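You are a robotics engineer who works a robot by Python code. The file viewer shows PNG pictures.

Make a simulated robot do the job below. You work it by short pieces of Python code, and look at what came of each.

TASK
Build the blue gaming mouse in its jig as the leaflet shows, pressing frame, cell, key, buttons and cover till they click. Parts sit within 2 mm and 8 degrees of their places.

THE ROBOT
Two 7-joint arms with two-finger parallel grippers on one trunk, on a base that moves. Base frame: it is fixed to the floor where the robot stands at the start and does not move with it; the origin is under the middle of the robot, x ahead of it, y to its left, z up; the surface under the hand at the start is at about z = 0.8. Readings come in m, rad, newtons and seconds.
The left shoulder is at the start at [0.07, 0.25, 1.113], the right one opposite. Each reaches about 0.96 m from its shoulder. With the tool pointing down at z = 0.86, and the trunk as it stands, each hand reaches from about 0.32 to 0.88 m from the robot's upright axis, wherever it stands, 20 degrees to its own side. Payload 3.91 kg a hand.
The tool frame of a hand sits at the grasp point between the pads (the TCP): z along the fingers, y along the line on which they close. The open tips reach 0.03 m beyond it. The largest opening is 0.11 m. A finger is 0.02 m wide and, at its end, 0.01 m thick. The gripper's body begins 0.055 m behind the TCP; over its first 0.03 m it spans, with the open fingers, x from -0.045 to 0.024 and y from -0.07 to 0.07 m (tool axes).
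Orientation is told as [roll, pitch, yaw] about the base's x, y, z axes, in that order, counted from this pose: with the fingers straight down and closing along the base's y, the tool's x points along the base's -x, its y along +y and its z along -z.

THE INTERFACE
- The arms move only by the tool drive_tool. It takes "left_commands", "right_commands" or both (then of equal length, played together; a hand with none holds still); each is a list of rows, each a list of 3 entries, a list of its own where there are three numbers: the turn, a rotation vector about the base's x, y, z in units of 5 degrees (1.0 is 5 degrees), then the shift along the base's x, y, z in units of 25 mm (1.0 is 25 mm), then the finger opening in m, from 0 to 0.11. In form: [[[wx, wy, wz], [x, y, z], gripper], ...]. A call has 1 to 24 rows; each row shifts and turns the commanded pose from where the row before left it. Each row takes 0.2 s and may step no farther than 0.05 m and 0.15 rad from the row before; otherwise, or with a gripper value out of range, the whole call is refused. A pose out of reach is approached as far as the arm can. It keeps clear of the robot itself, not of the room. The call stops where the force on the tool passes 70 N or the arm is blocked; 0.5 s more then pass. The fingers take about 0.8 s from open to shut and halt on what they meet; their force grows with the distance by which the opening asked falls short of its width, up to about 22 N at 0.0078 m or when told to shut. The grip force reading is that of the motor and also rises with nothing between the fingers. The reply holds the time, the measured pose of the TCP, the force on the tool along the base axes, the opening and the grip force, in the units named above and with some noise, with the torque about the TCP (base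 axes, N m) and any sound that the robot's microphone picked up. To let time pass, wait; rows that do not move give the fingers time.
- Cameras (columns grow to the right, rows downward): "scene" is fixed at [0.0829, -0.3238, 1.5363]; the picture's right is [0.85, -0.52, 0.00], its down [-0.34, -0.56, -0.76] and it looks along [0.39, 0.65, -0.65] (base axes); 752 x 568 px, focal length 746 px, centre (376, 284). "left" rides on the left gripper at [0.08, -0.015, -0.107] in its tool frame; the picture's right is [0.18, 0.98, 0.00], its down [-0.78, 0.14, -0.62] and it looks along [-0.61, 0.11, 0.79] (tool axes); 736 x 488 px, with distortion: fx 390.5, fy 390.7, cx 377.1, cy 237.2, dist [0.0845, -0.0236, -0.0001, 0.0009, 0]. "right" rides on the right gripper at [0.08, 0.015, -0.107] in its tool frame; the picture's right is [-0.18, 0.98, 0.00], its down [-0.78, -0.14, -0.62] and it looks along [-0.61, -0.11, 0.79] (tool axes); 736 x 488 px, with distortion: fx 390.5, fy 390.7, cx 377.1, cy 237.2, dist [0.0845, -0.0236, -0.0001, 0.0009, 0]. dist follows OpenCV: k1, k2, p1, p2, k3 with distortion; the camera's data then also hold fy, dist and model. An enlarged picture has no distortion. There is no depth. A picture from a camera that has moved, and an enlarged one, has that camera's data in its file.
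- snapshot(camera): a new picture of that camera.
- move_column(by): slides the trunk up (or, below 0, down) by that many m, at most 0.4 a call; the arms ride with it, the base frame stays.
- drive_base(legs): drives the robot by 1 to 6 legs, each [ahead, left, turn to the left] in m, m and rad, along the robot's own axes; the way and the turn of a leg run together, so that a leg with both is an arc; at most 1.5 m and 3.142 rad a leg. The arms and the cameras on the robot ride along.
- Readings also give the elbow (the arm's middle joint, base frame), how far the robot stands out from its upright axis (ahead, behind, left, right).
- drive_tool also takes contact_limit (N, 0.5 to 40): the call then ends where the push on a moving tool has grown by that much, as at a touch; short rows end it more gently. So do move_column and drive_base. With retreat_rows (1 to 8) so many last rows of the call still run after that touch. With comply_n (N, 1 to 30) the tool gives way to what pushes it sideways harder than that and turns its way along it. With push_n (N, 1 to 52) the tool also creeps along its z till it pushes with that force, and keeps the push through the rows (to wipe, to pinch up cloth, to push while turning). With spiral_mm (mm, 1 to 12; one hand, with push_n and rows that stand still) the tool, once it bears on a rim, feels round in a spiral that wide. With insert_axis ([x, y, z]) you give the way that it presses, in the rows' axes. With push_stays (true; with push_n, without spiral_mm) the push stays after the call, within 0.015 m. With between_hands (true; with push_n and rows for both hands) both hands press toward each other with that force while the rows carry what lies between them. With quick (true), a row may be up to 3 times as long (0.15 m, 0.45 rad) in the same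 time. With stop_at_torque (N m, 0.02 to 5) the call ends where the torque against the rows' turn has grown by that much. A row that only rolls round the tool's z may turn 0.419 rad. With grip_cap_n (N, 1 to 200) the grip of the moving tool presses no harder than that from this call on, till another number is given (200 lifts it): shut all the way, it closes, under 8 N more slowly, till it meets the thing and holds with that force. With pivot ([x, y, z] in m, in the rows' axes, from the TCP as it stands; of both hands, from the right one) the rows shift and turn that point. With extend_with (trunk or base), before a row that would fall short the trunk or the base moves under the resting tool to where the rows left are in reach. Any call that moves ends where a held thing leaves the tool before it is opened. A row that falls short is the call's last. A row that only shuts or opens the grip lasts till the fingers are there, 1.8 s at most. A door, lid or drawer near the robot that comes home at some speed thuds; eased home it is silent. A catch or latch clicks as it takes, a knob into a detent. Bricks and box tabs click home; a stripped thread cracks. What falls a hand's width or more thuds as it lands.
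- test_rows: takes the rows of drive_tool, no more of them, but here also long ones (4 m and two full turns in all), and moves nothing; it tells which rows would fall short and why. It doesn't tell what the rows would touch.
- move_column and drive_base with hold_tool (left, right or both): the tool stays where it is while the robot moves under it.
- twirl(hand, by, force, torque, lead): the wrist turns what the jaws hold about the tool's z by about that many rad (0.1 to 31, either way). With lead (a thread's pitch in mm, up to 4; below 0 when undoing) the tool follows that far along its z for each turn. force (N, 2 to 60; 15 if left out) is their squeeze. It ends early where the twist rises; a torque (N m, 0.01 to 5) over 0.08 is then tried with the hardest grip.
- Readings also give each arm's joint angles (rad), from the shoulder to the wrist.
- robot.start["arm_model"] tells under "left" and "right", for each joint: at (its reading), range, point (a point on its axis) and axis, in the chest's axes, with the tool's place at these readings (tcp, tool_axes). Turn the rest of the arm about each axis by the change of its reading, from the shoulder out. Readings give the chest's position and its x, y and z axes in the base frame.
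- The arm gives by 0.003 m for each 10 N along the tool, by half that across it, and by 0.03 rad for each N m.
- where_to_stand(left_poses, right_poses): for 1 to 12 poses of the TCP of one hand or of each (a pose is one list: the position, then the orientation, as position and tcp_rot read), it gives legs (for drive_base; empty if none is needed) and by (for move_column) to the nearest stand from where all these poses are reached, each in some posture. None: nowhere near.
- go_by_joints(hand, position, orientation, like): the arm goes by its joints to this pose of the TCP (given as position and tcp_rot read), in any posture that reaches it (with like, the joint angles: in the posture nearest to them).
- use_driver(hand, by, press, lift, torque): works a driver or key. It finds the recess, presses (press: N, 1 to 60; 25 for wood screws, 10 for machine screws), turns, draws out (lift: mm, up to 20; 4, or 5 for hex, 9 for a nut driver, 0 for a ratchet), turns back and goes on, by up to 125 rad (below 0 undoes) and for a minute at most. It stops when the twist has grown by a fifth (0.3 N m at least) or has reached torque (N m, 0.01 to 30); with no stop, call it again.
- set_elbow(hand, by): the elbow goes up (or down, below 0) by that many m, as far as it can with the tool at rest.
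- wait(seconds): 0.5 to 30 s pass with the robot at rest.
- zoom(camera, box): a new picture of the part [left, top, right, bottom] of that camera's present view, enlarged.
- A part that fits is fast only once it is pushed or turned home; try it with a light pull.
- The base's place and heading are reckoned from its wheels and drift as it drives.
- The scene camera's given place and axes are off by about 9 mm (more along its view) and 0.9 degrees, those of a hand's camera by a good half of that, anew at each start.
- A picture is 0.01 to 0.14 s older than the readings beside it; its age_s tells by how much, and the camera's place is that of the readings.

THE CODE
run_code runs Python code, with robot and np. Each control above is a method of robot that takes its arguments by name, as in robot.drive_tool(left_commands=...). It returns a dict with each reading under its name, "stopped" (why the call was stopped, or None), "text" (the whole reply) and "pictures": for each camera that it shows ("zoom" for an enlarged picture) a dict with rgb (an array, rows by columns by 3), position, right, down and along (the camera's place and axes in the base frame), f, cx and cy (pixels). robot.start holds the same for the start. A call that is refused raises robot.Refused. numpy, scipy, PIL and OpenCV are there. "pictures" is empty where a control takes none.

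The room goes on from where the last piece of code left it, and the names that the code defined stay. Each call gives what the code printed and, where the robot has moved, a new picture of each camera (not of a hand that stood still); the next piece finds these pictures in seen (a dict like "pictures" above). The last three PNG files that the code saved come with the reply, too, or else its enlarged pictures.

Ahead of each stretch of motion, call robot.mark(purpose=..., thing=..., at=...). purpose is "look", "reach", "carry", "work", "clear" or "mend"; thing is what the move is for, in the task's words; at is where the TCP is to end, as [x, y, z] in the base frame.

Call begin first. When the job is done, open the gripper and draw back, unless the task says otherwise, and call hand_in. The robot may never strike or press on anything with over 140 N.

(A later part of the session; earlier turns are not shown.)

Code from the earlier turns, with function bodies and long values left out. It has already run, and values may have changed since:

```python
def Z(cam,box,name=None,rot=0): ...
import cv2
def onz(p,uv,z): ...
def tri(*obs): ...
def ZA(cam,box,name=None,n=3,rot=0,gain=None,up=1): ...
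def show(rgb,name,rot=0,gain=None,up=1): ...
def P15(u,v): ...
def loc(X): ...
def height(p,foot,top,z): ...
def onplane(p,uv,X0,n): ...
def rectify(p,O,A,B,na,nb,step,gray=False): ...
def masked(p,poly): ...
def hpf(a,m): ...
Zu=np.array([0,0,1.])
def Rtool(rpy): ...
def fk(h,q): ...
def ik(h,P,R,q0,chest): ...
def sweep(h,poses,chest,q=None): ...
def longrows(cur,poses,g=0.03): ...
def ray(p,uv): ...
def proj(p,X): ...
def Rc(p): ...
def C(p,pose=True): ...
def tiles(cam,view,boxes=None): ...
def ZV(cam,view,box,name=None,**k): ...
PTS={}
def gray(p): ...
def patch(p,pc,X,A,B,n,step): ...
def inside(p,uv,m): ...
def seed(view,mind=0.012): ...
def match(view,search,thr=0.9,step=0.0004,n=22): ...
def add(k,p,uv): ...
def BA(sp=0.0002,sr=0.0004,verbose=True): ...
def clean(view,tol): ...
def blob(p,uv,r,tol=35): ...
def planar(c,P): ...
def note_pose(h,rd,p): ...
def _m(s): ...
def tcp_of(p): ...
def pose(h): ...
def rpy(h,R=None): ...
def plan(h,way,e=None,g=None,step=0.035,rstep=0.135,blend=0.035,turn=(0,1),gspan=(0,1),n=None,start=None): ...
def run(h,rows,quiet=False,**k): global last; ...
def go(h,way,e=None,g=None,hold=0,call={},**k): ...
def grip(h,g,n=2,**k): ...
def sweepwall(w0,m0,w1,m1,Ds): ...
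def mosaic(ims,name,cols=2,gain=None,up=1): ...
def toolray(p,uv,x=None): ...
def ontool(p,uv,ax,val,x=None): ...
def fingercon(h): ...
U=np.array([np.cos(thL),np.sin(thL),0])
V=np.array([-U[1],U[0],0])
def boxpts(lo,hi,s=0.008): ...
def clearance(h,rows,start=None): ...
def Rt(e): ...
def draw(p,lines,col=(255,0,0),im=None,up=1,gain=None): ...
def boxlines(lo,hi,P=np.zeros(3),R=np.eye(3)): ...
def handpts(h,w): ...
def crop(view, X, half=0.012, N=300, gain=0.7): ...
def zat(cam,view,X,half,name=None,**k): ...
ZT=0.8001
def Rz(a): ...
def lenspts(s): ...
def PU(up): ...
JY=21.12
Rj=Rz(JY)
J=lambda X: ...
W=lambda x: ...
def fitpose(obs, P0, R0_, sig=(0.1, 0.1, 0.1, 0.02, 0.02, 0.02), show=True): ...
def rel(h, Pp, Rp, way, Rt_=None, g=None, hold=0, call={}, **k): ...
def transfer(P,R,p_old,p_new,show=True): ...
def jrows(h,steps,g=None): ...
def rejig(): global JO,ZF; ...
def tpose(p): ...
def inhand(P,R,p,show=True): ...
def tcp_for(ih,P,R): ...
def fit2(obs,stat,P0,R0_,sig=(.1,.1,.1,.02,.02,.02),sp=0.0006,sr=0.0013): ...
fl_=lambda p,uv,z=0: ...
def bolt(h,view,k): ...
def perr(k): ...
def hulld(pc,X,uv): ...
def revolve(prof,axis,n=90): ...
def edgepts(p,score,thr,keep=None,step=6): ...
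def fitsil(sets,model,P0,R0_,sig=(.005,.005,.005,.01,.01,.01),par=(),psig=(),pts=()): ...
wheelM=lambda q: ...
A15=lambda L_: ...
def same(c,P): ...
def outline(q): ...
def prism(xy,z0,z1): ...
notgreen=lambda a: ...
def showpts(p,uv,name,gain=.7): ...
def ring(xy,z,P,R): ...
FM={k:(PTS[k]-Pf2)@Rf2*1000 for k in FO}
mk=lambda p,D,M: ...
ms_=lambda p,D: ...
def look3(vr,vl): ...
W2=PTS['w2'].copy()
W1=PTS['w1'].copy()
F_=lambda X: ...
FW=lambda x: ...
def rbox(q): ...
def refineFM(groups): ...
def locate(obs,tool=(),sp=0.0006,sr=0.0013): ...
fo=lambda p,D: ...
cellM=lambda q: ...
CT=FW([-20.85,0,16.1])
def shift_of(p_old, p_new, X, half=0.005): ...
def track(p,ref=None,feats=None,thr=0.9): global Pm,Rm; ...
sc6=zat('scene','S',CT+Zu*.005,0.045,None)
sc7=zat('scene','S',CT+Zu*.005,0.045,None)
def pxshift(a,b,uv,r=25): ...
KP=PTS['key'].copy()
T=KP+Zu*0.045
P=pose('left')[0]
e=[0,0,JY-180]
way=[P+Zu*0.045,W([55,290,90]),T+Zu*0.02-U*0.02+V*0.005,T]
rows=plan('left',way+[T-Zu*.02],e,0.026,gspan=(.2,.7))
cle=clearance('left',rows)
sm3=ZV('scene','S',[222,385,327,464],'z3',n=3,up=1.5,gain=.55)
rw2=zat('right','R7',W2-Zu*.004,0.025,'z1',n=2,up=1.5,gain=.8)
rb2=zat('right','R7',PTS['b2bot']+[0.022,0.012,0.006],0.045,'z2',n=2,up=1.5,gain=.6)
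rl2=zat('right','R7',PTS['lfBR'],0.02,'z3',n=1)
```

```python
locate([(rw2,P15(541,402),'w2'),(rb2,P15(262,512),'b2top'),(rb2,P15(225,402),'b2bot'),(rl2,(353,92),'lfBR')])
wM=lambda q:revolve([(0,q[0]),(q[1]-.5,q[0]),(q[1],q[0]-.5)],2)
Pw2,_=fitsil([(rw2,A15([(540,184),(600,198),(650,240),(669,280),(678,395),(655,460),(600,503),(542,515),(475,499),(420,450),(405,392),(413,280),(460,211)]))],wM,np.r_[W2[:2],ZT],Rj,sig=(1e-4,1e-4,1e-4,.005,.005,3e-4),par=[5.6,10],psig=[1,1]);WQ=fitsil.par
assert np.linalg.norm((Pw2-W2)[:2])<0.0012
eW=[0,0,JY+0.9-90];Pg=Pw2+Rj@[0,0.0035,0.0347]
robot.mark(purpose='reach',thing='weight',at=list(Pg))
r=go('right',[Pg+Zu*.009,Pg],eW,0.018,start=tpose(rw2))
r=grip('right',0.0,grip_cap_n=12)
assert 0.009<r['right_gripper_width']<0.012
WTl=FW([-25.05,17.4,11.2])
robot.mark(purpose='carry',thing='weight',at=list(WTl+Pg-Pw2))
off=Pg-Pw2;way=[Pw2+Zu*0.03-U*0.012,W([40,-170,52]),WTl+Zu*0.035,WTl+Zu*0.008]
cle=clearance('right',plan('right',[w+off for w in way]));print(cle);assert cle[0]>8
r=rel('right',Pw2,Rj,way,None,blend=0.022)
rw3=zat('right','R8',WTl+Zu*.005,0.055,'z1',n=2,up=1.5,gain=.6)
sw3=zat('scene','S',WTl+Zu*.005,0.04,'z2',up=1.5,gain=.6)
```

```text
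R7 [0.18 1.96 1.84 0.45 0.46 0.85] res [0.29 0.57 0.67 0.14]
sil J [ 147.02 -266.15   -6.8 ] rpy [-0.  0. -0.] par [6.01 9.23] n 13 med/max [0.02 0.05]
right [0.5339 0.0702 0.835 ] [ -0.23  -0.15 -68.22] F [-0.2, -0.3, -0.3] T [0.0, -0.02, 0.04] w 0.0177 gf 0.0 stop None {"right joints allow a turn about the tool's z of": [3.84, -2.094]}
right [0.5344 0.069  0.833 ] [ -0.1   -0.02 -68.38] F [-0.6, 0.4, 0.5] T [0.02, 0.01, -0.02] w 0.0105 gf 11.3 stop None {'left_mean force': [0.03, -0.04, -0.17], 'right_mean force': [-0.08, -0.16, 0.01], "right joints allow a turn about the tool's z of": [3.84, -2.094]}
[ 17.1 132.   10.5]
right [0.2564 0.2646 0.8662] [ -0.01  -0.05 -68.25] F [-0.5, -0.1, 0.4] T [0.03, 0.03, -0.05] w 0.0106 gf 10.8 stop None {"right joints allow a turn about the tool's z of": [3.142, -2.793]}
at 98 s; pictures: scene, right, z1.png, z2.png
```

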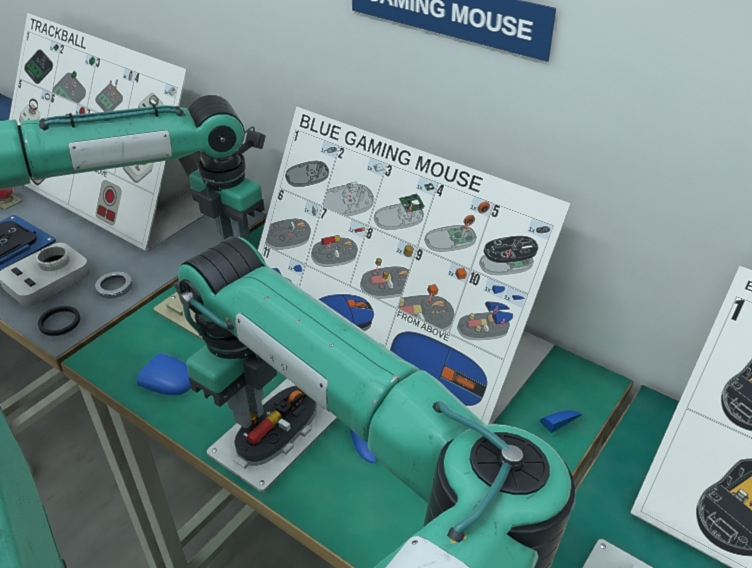

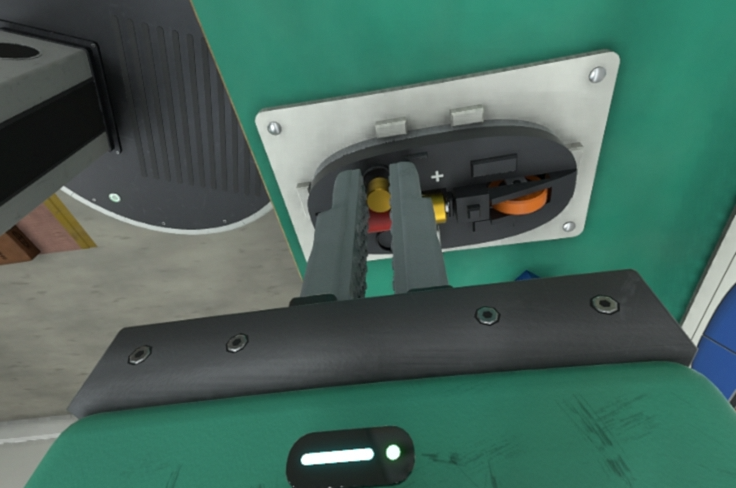

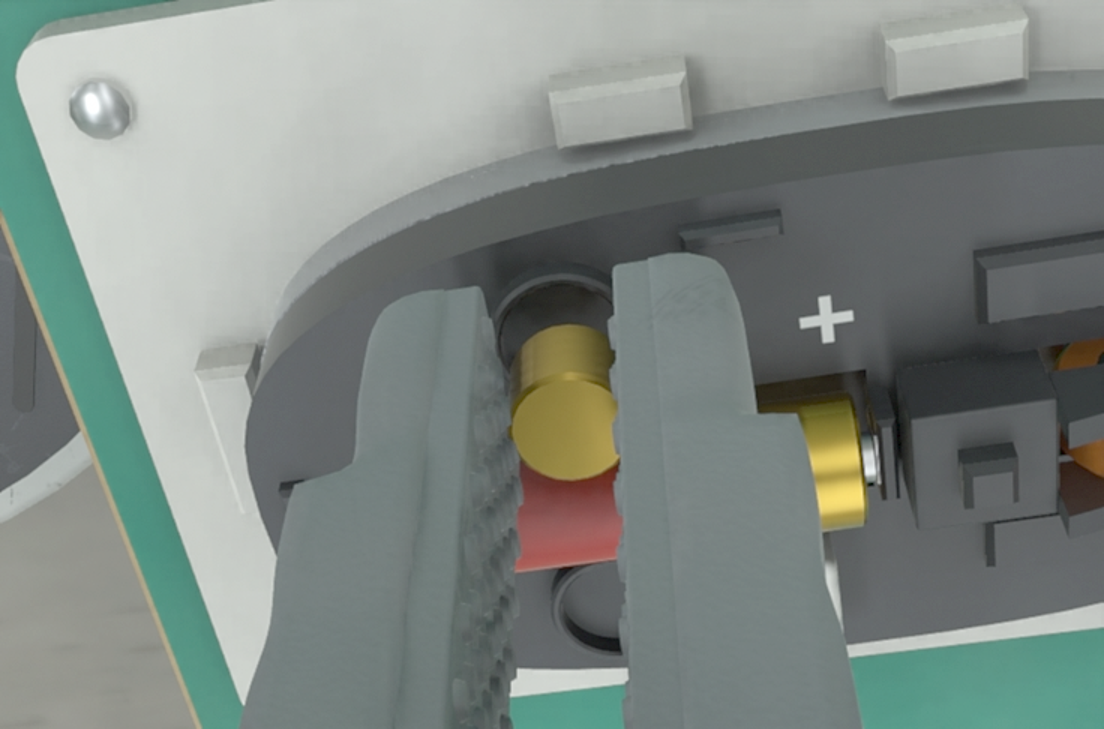

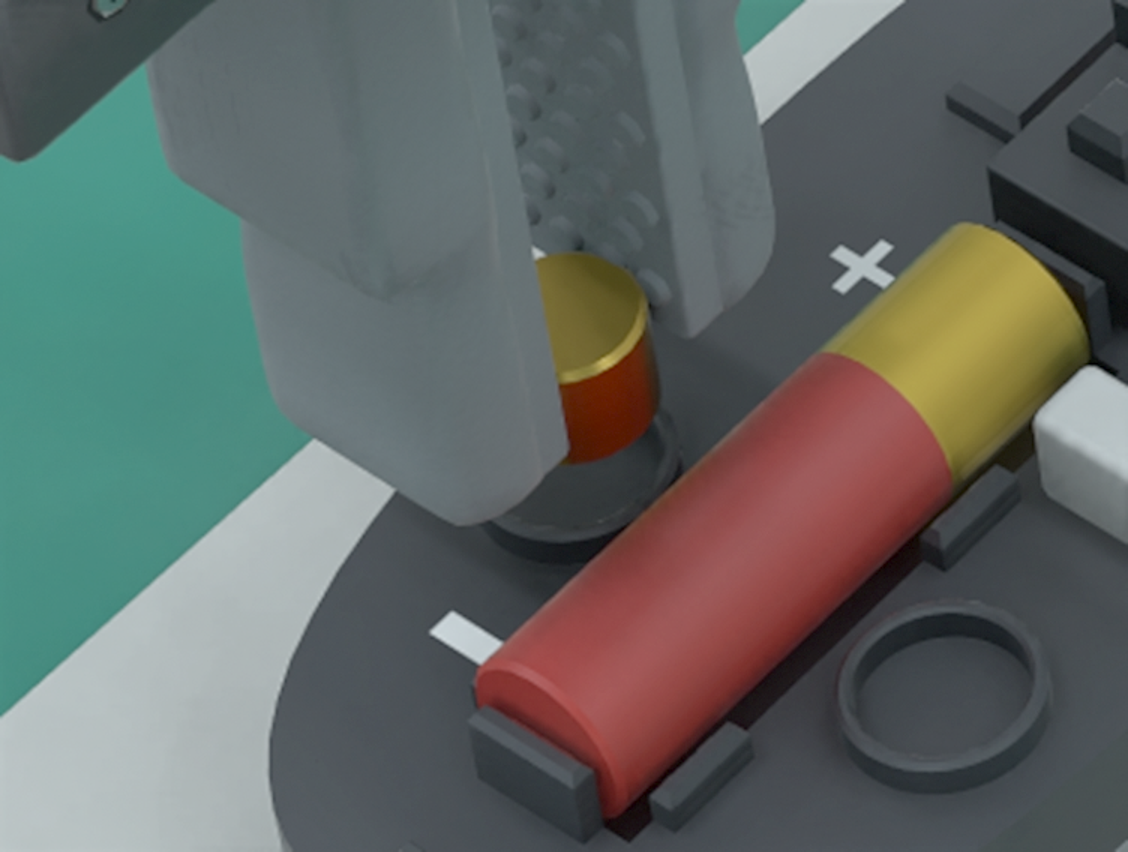

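```python
track(sw3,thr=.85);track(sm3)
FM['padLr']=np.array([16.1,19.1,11.2])
locate(fo(rw3,dict(plus=(826,319),trFL=(866,370),padLr=(973,252)))+[(rw3,P15(100,109),'boltRL')],tool=[(sw3,P15(688,340),(-9.7,5.9,30)),(sw3,P15(570,454),(-9.7,-5.9,30))])
Pq,Rq=fitsil([(rw3,A15([(565,324),(595,330),(530,341),(513,370),(525,462),(570,480),(605,468)])),(sw3,A15([(575,252),(620,265),(648,300),(660,395),(635,440),(585,462)]))],wM,WTl+Zu*.008,Rj,sig=(.01,.01,1e-4,.005,.005,.005),par=[5.8,9.3],psig=[.3,.5]);WQ=fitsil.par
print(F_(Pq));inhand(Pq,Rq,rw3)
circ=lambda c,r,z:[FW([c[0]+r*np.cos(a),c[1]+r*np.sin(a),z]) for a in np.linspace(0,6.284,60)]
RG=[circ((-25.05,s*17.4),r_,13.15) for s in(1,-1) for r_ in(6.3,7.5)]
show(draw(rw3,RG,up=1.5,gain=.5),'z1');show(draw(sw3,RG,up=1.5,gain=.6),'z2')
```

```text
mouse [-17.25  -0.58   6.4 ] 0.86 n 1 res 0.0
mouse [-17.26  -0.58   6.4 ] 0.94 n 10 res 0.45
R8 [-0.88 -0.68  1.14 -0.94  0.75 -0.53] res [0.02 0.2  0.02 0.14 0.59 0.27]
sil J [-41.97  15.88  26.18] rpy [0.07 0.01 0.  ] par [5.88 9.34] n 13 med/max [0.05 0.26]
[-24.42  16.86  19.81]
in hand [-3.67  0.11 34.05] [ 0.17  0.   89.45]
at 98 s; pictures: z1.png, z2.png
```

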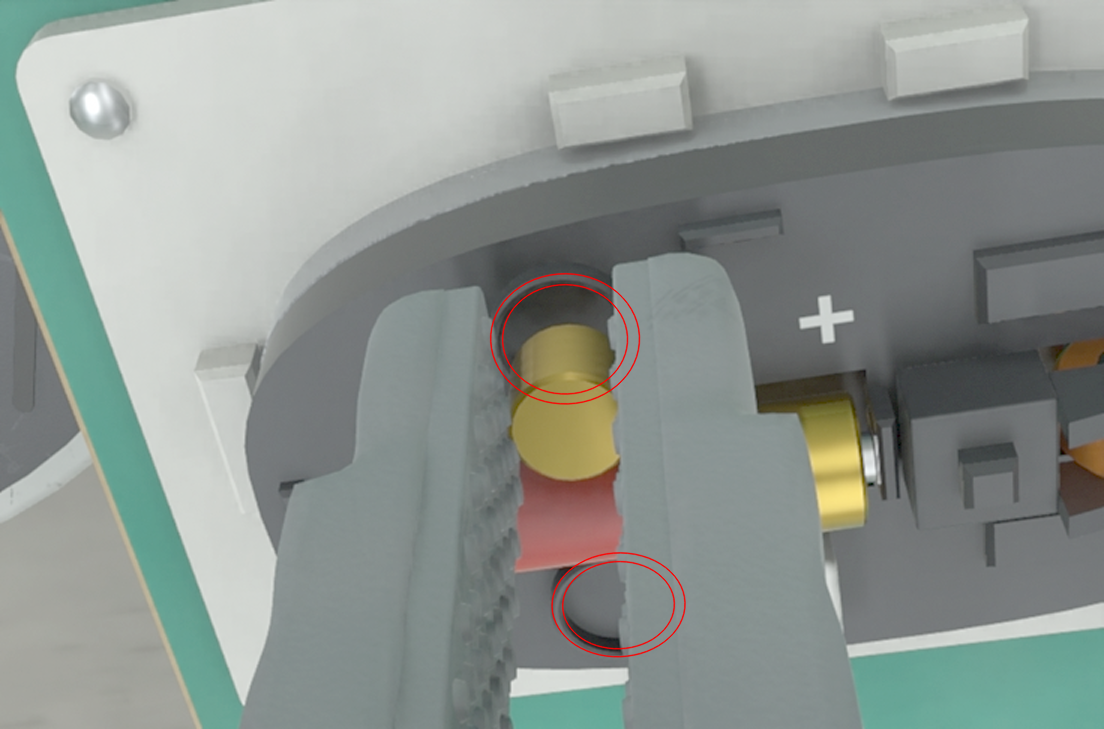

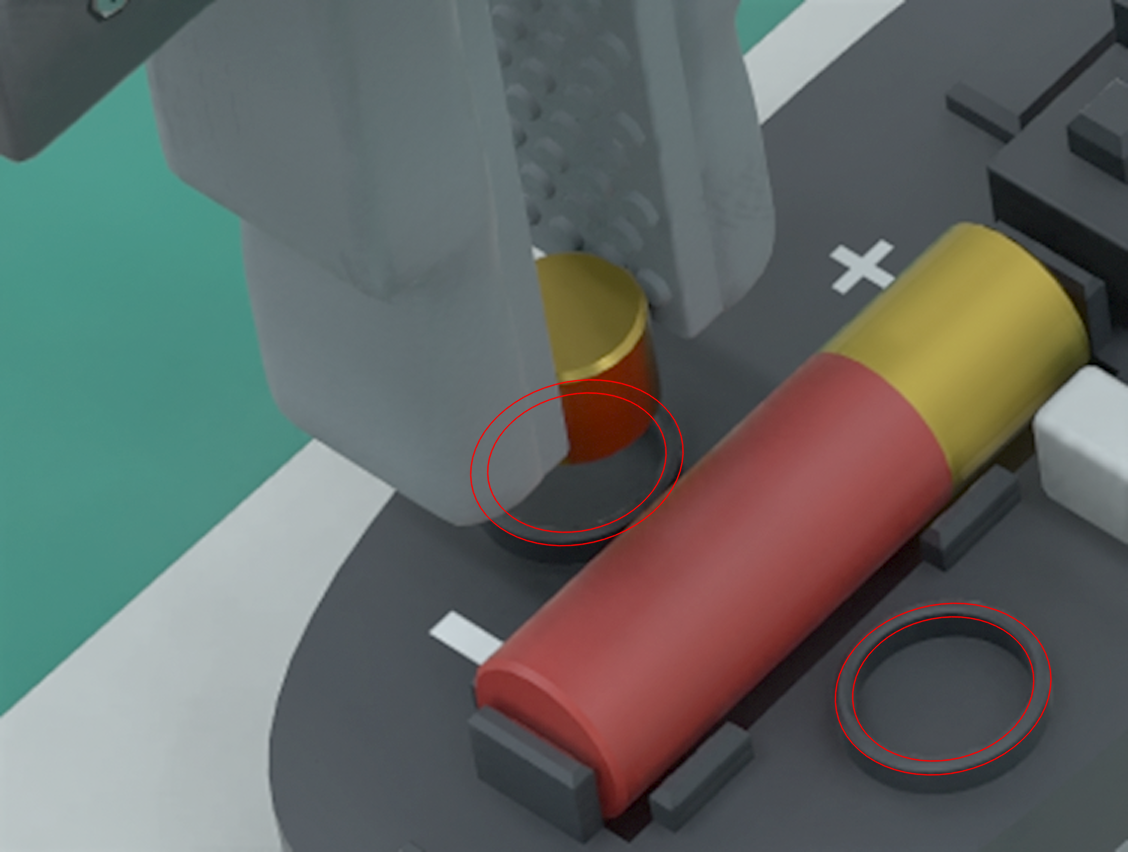

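```python
r=run('right',jrows('right',[(-0.4,0.34,-1.8),(-0.23,0.2,-2),(0,0,-1.6)]))
rw4=zat('right','R9',WTl+Zu*.005,0.055,'z1',n=2,up=1.5,gain=.5)
sw4=zat('scene','S',WTl+Zu*.005,0.04,'z2',up=1.5,gain=.6)
```

```text
right [0.2552 0.2656 0.8608] [ -0.17   0.14 -68.21] F [-0.2, 0.0, -0.7] T [-0.02, -0.03, -0.03] w 0.0106 gf 10.7 stop None {"right joints allow a turn about the tool's z of": [3.142, -2.793]}
at 99 s; pictures: scene, right, z1.png, z2.png
```

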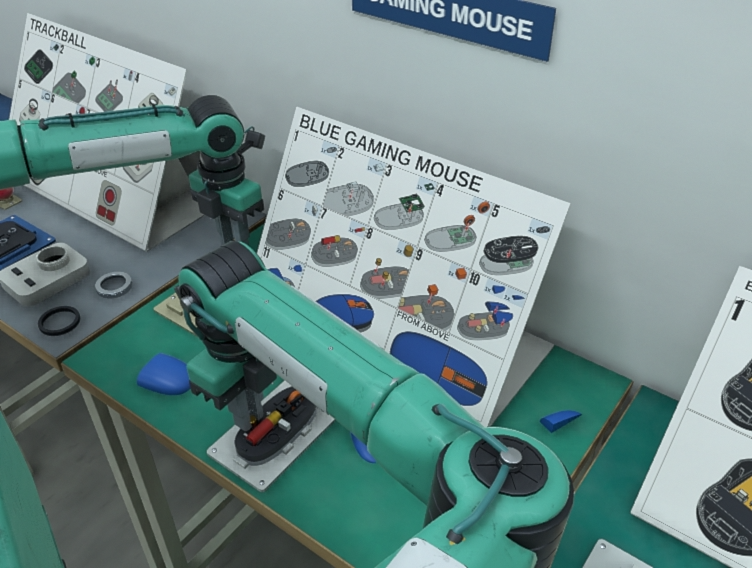

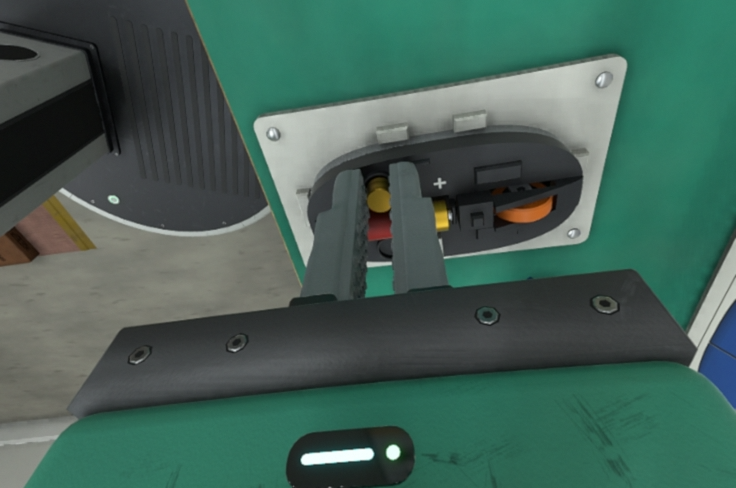

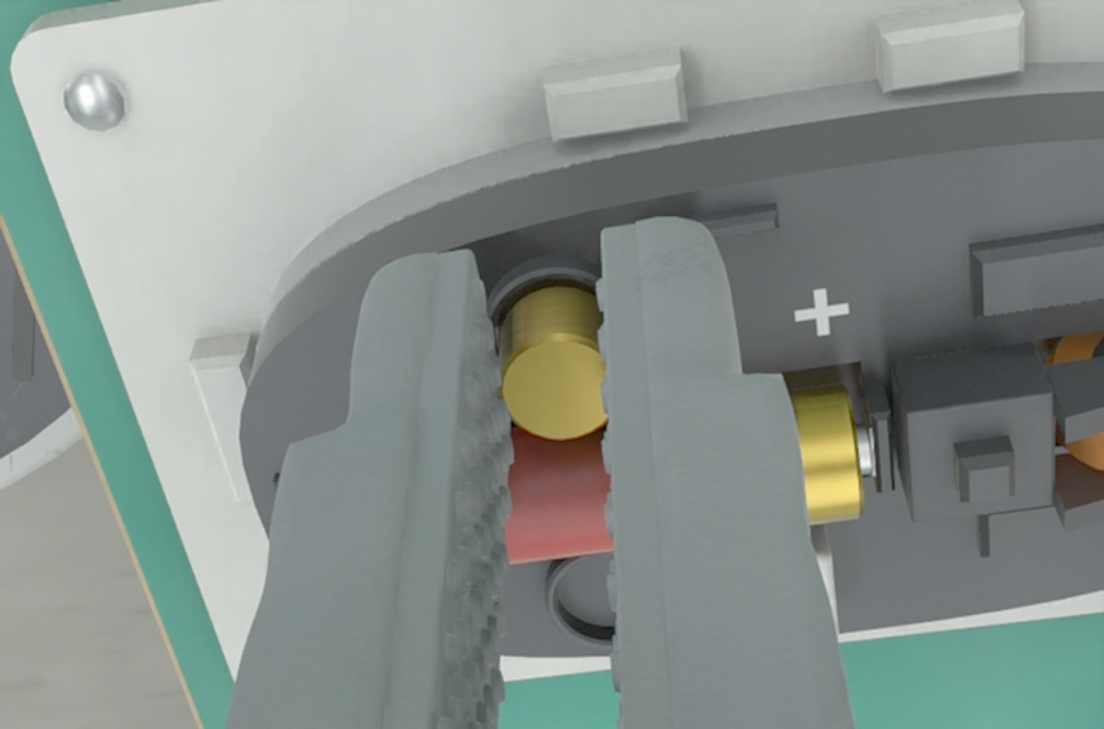

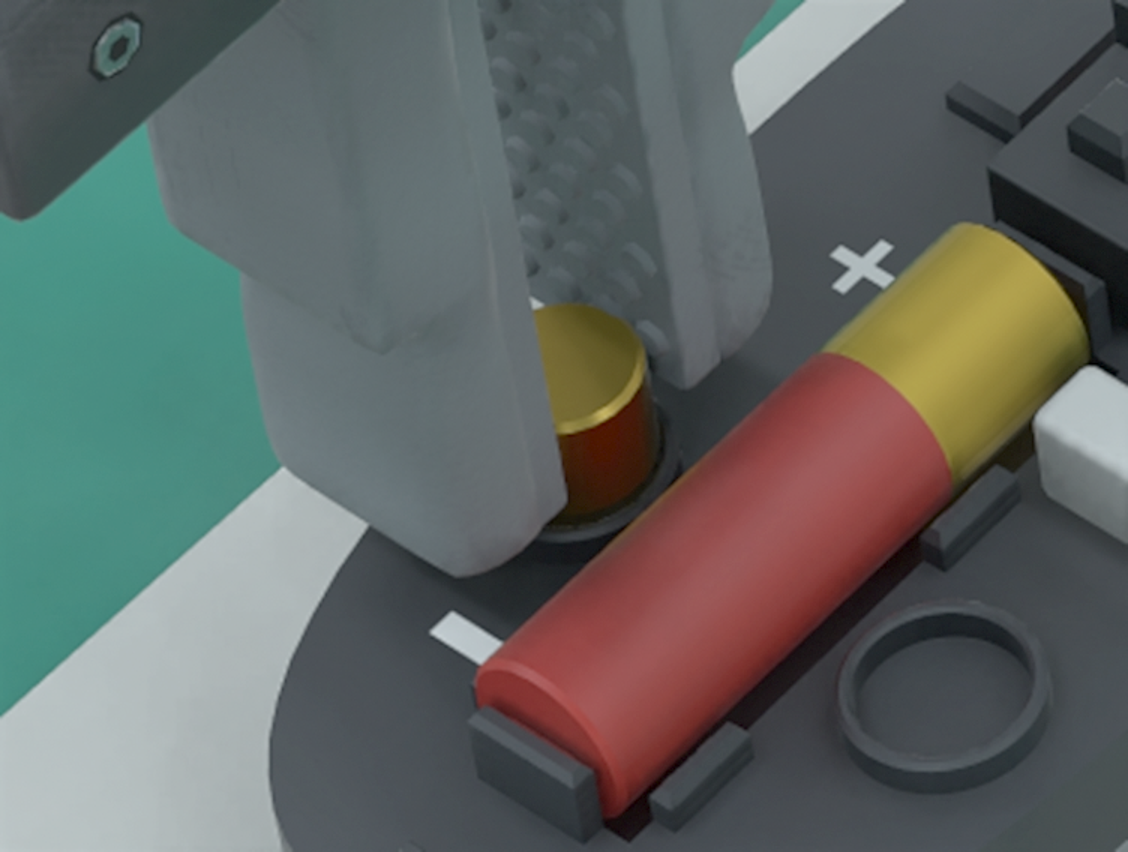

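```python
locate(fo(rw4,dict(plus=(821,312),trFL=(861,361),padLr=(968,245)))+[(rw4,P15(95,101),'boltRL')],tool=[(sw4,P15(684,391),(-9.7,5.9,30)),(sw4,P15(567,504),(-9.7,-5.9,30))])
Pq2,Rq2=transfer(Pq,Rq,rw3,rw4)
Pq2,Rq2=fitsil([(rw4,A15([(555,285),(585,291),(520,302),(502,332),(515,421),(560,440),(595,429)])),(sw4,A15([(571,303),(616,316),(644,351),(657,445),(632,490),(582,512)]))],wM,Pq2,Rq2,sig=(.005,.005,1e-4,.005,.005,.005),par=WQ,psig=[.01,.01])
dl=J(WTl)-J(Pq2);print(dl);assert np.abs(dl[:2]).max()<0.8
n=4;r=run('right',jrows('right',[(dl[0],dl[1],-0.3)]+[(0,0,(dl[2]+0.5)/n)]*n),contact_limit=2.5)
rw5=zat('right','R10',WTl+Zu*.005,0.03,'z1',n=1,gain=.5)
sw5=zat('scene','S',WTl+Zu*.005,0.04,'z2',up=1.5,gain=.6)
```

```text
R9 [-1.3  -0.37  2.63 -0.52  1.38 -0.22] res [0.03 0.28 0.05 0.2  0.51 0.37]
carried J [-42.43  16.45  20.93] rpy [ 0.22  0.11 -0.01]
sil J [-42.53  16.45  20.85] rpy [ 0.24  0.11 -0.01] par [5.88 9.34] n 13 med/max [0.05 0.24]
[-0.0817 -0.0436 -3.2848]
right [0.2548 0.2655 0.8579] [ -0.11  -0.1  -68.3 ] F [0.0, -0.3, 0.4] T [0.03, -0.01, 0.01] w 0.0106 gf 11.4 stop None {"right joints allow a turn about the tool's z of": [3.142, -2.793]}
at 100 s; pictures: scene, z1.png, z2.png
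```

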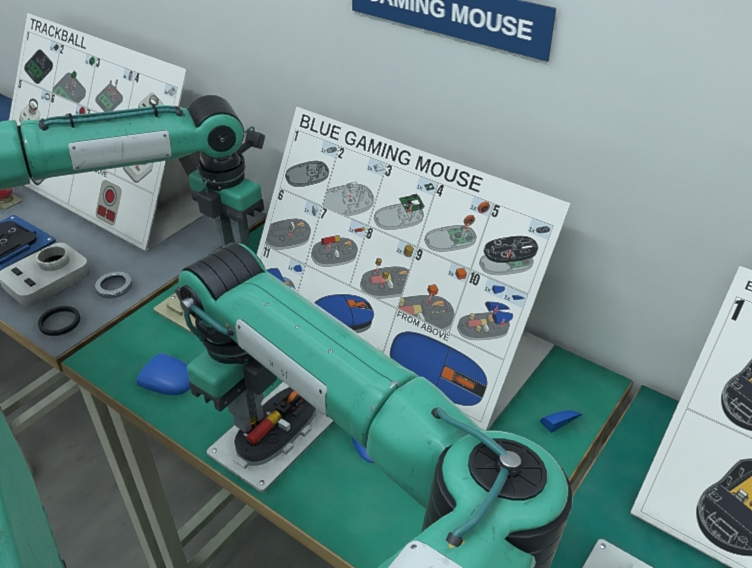

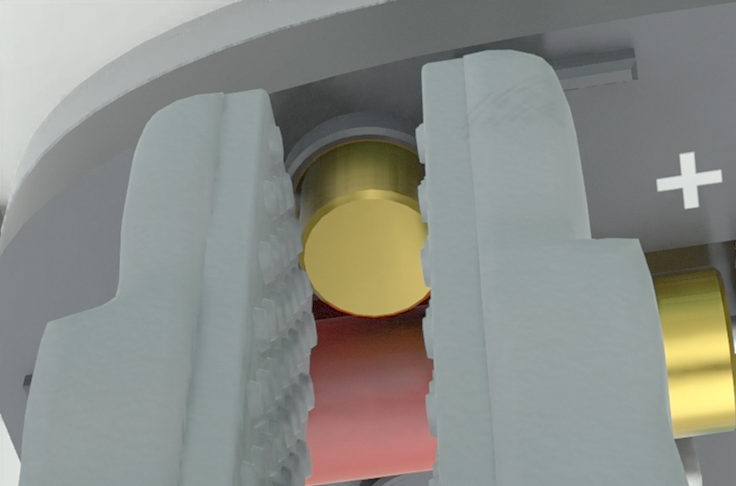

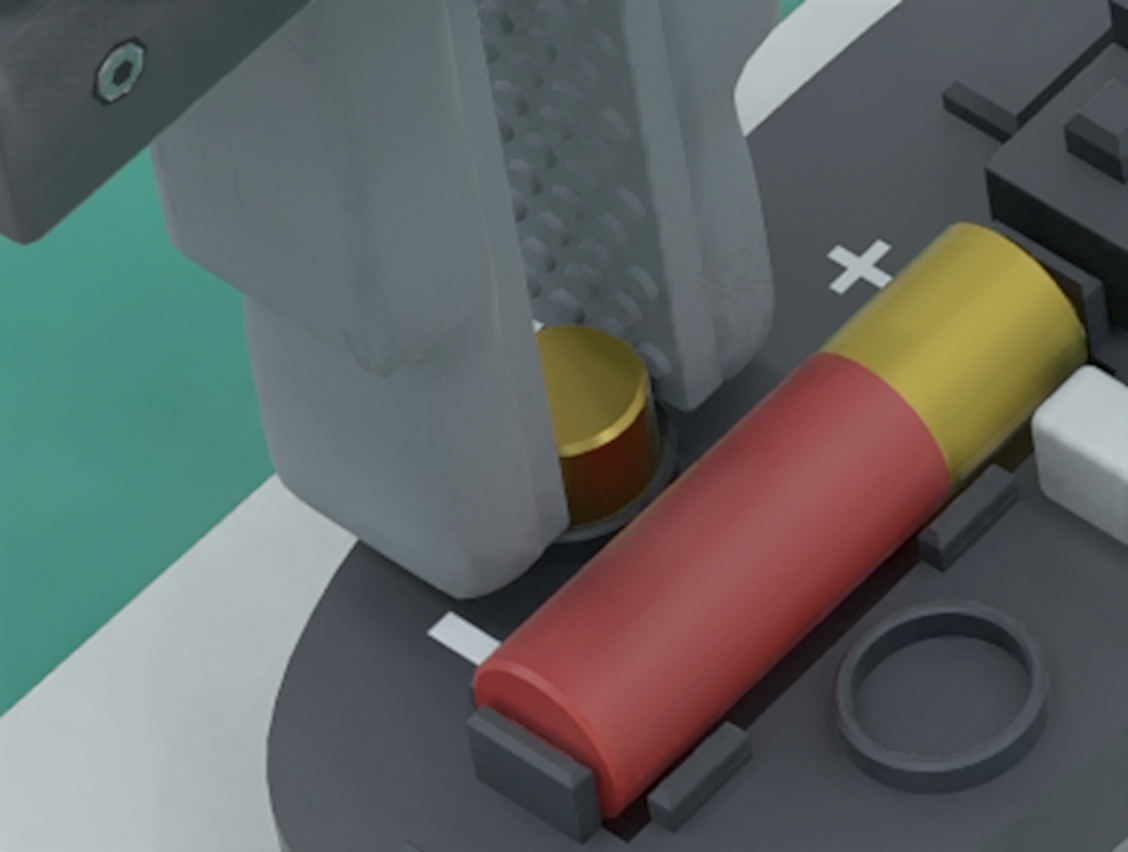

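```python
s_=ZV('scene','S',[0,0,752,568],'s_all')
```

```text
at 100 s; pictures: s_all.png
```

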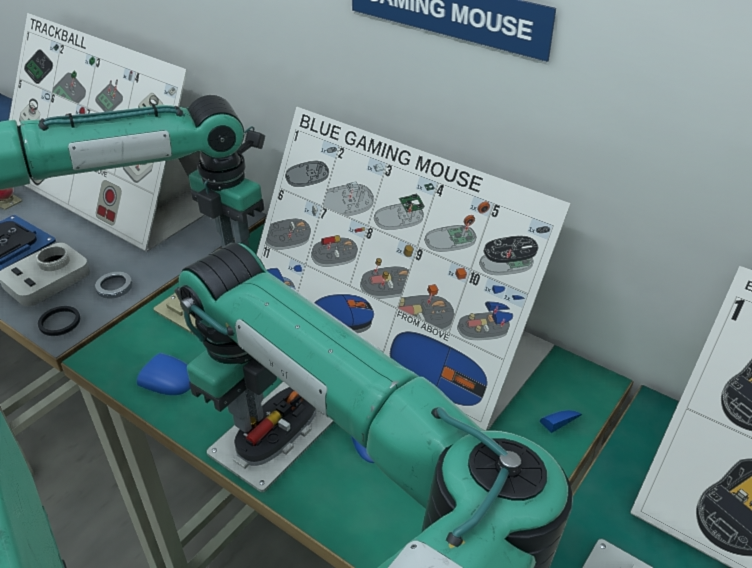

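```python
T,RT=pose('right');print(T,F_(T),rpy('right'))
a=zat('scene','S',FW([-25,17,20]),0.035,'a',up=1.5,gain=0.7)
b=zat('right','R11',FW([-25,17,15]),0.035,'b',up=1.5,gain=0.7)
c=ZV('scene','S',[340,225,540,375],'c',up=1.5)
print(FM)
```

```text
[0.2548 0.2655 0.8579] [-24.57  22.12  44.61] [ -0.111   -0.1024 -68.3028]
{'plus': array([ 1.2182, 14.1025, 11.2373]), 'minus': array([-40.112 ,  14.0925,  11.226 ]), 'wwR': array([49.0532, -4.057 , 17.9   ]), 'wwL': array([49.05  ,  3.9634, 17.998 ]), 'slOF': array([ -1.7 , -23.73,  11.17]), 'slOR': array([ -6.5743, -23.5861,  11.0489]), 'slIR': array([ -6.4296, -11.1171,  11.16  ]), 'slIF': array([ -1.7 , -11.27,  11.17]), 'ringR': array([-25.0166, -17.4539,  13.1503]), 'ringL': array([-25.066 ,  17.3817,  13.1006]), 'peg': array([15.4734, -0.0616, 25.4663]), 'padL': array([35.3601, 19.1405, 11.2466]), 'padR': array([ 35.3907, -19.0599,  11.2594]), 'trRR': array([-46.1901,  -7.3058,  11.3198]), 'trRL': array([-46.3693,   7.2757,  11.0365]), 'trFL': array([ 4.6 ,  7.35, 11.2 ]), 'trFR': array([ 4.6 , -7.35, 11.2 ]), 'padLr': array([16.1, 19.1, 11.2])}
at 100 s; pictures: a.png, b.png, c.png
```

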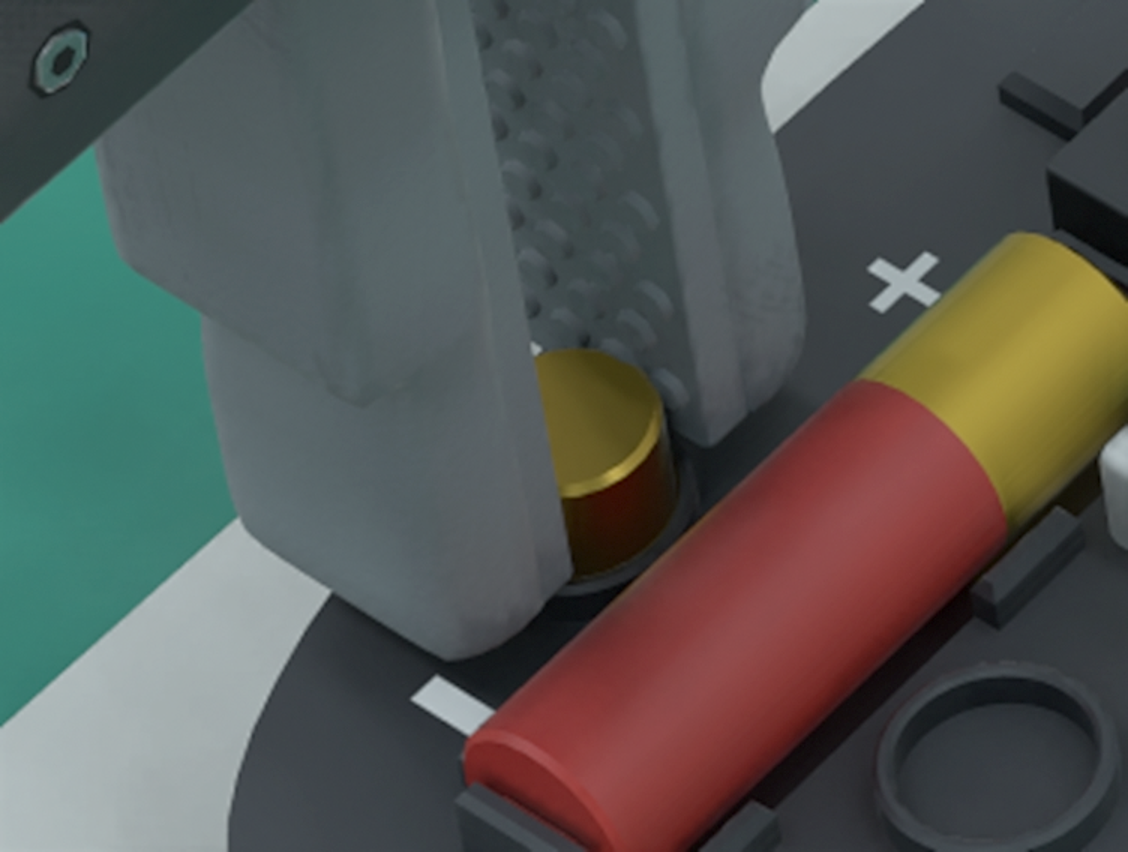

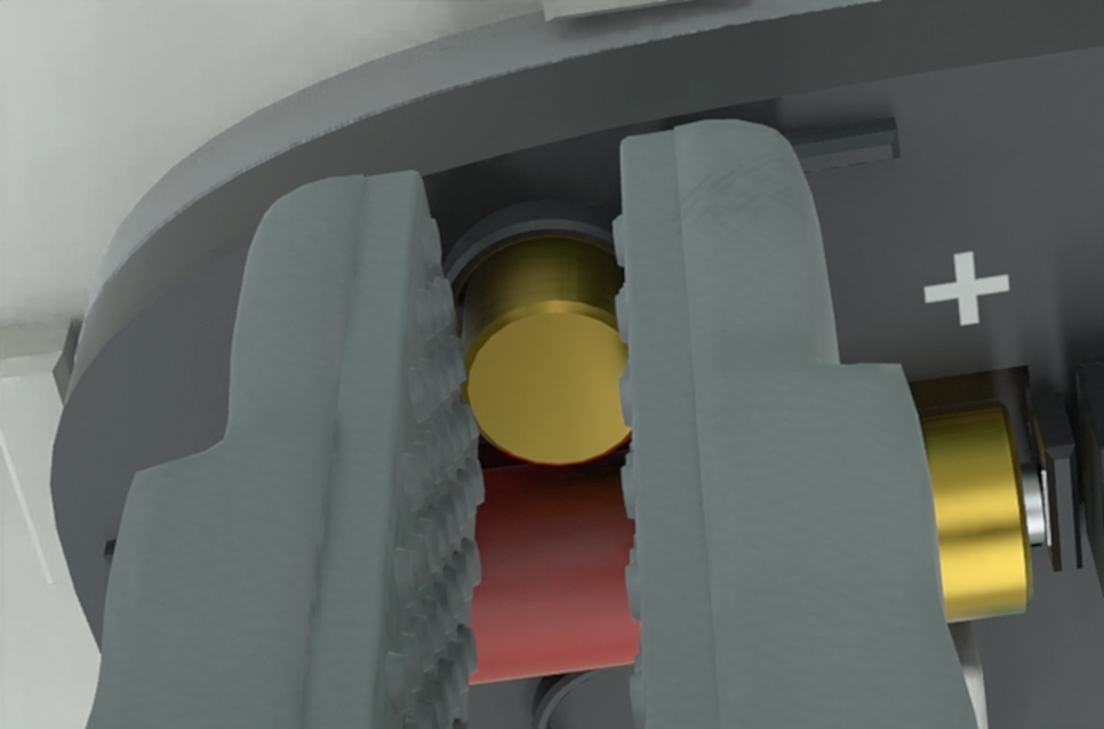

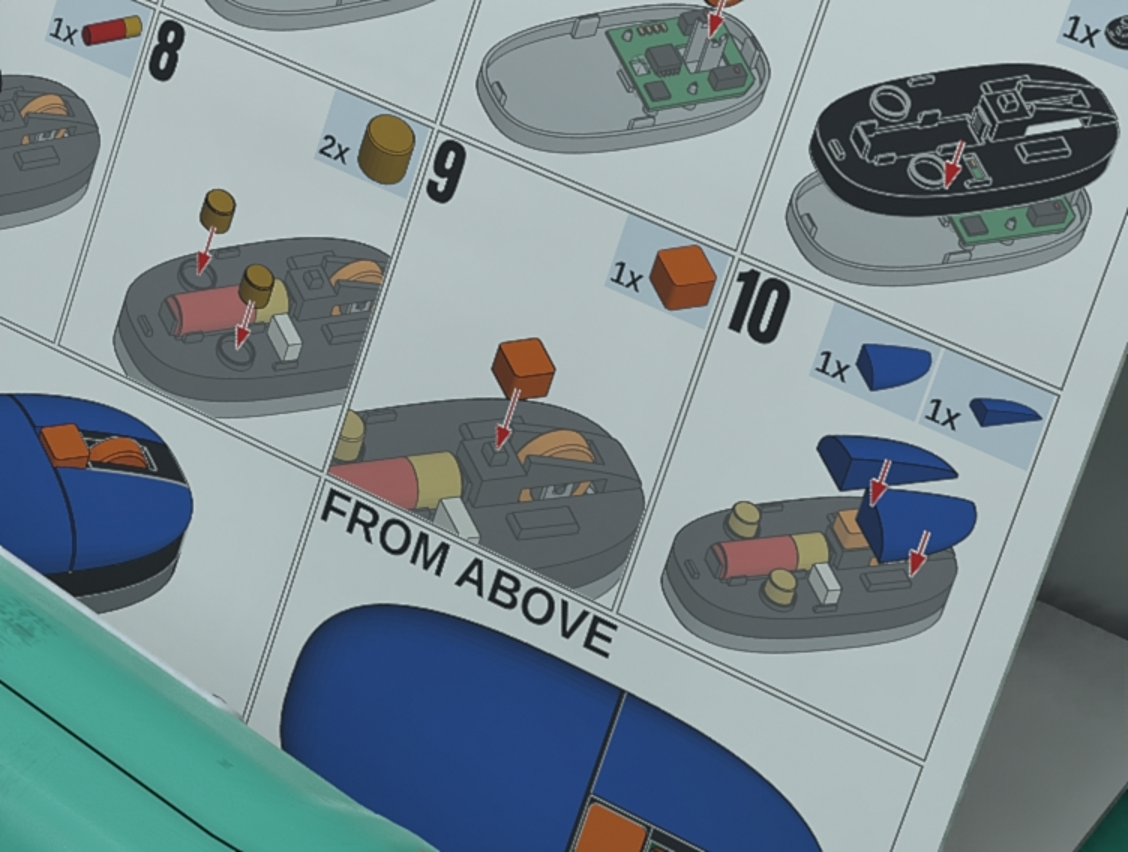

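```python
tg=np.array([0.4475,0.1467,ZT])+Rj@[0,-0.0035,0.0347+0.013]
T,RT=pose('right')
robot.mark(purpose='clear',thing='first weight',at=[float(v) for v in T+[0,0,0.04]])
grip('right',0.018,1)
T,RT=pose('right')
way=[T+[0,0,0.05],np.r_[tg[:2],0.895],tg]
rows=plan('right',way,eW,0.026,gspan=(0.3,0.7),blend=0.025)
print(len(rows),clearance('right',rows))
a=zat('right','R11',FW([-25,17,15]),0.035,'a',up=1.5,gain=0.7)
```

```text
right [0.2549 0.2646 0.8582] [ -0.06   0.01 -68.22] F [0.8, 0.3, -0.6] T [0.05, 0.02, 0.0] w 0.0175 gf 0.1 stop None {'left_mean force': [-0.19, 0.19, 0.04], 'right_mean force': [-0.43, -0.04, -0.18], "right joints allow a turn about the tool's z of": [3.142, -2.793]}
10 [ 20.1 182.9  19.8]
at 101 s; pictures: scene, right, a.png
```

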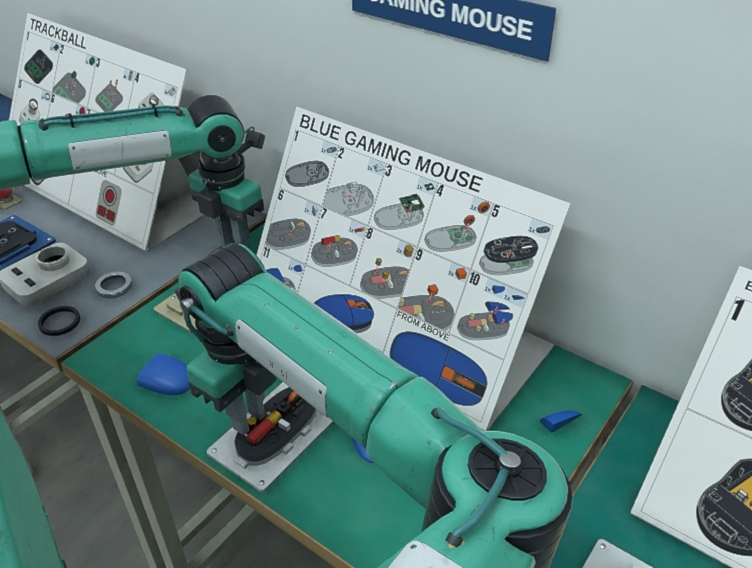

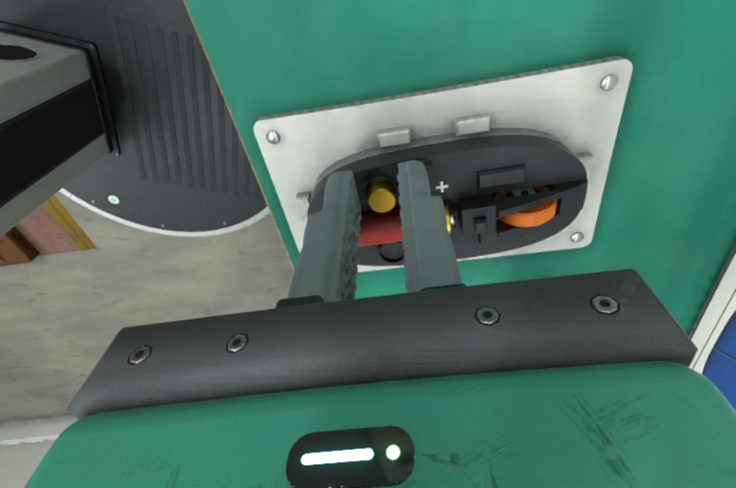

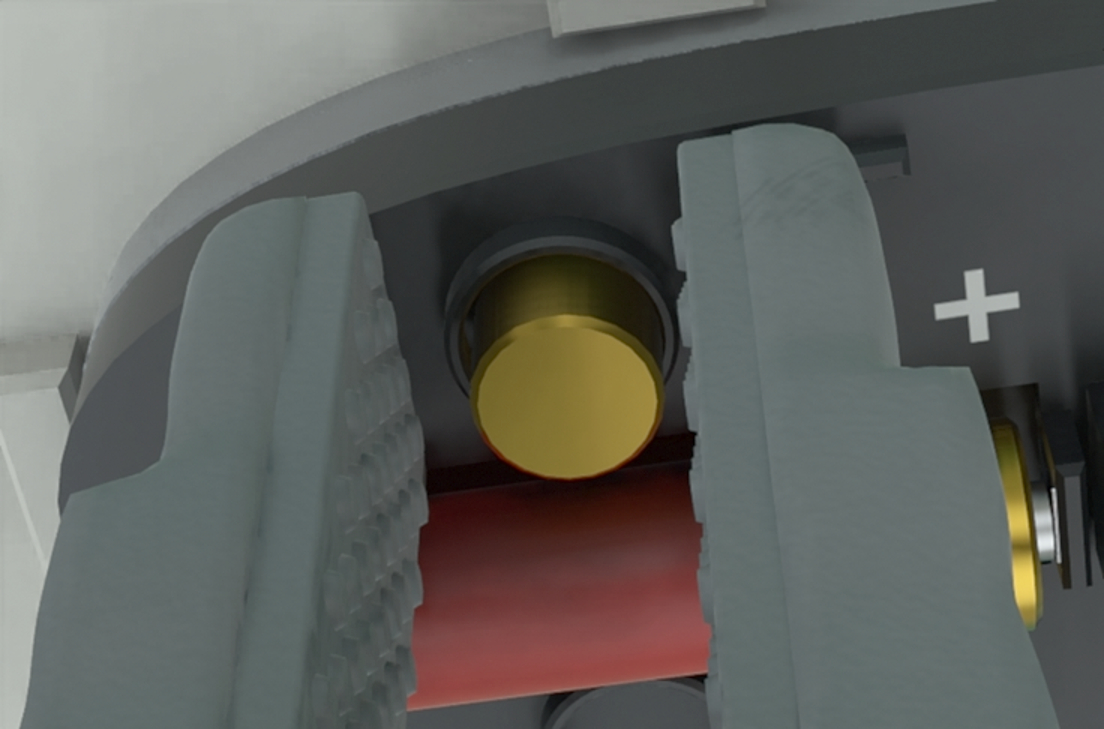

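```python
robot.mark(purpose='reach',thing='second weight',at=[float(v) for v in tg-[0,0,0.013]])
T,RT=pose('right')
go('right',[T+Rj@[0,0.003,0.05],np.r_[tg[:2],0.895],tg],eW,0.026,gspan=(0.3,0.7),blend=0.025)
rw2=zat('right','R12',W1-[0,0,.005],0.025,'a',up=1.5,gain=0.7)
sw2=zat('scene','S',W1,0.03,'b',up=1.5,gain=0.7)
sm=ZV('scene','S',[222,385,327,464],'c',up=1.5,gain=.7)
```

```text
right [0.4492 0.1436 0.8466] [  0.05  -0.38 -67.65] F [0.0, -0.4, 0.3] T [-0.01, -0.01, 0.0] w 0.0246 gf 0.0 stop None {"right joints allow a turn about the tool's z of": [3.665, -2.269]}
at 103 s; pictures: scene, right, a.png, b.png, c.png
```

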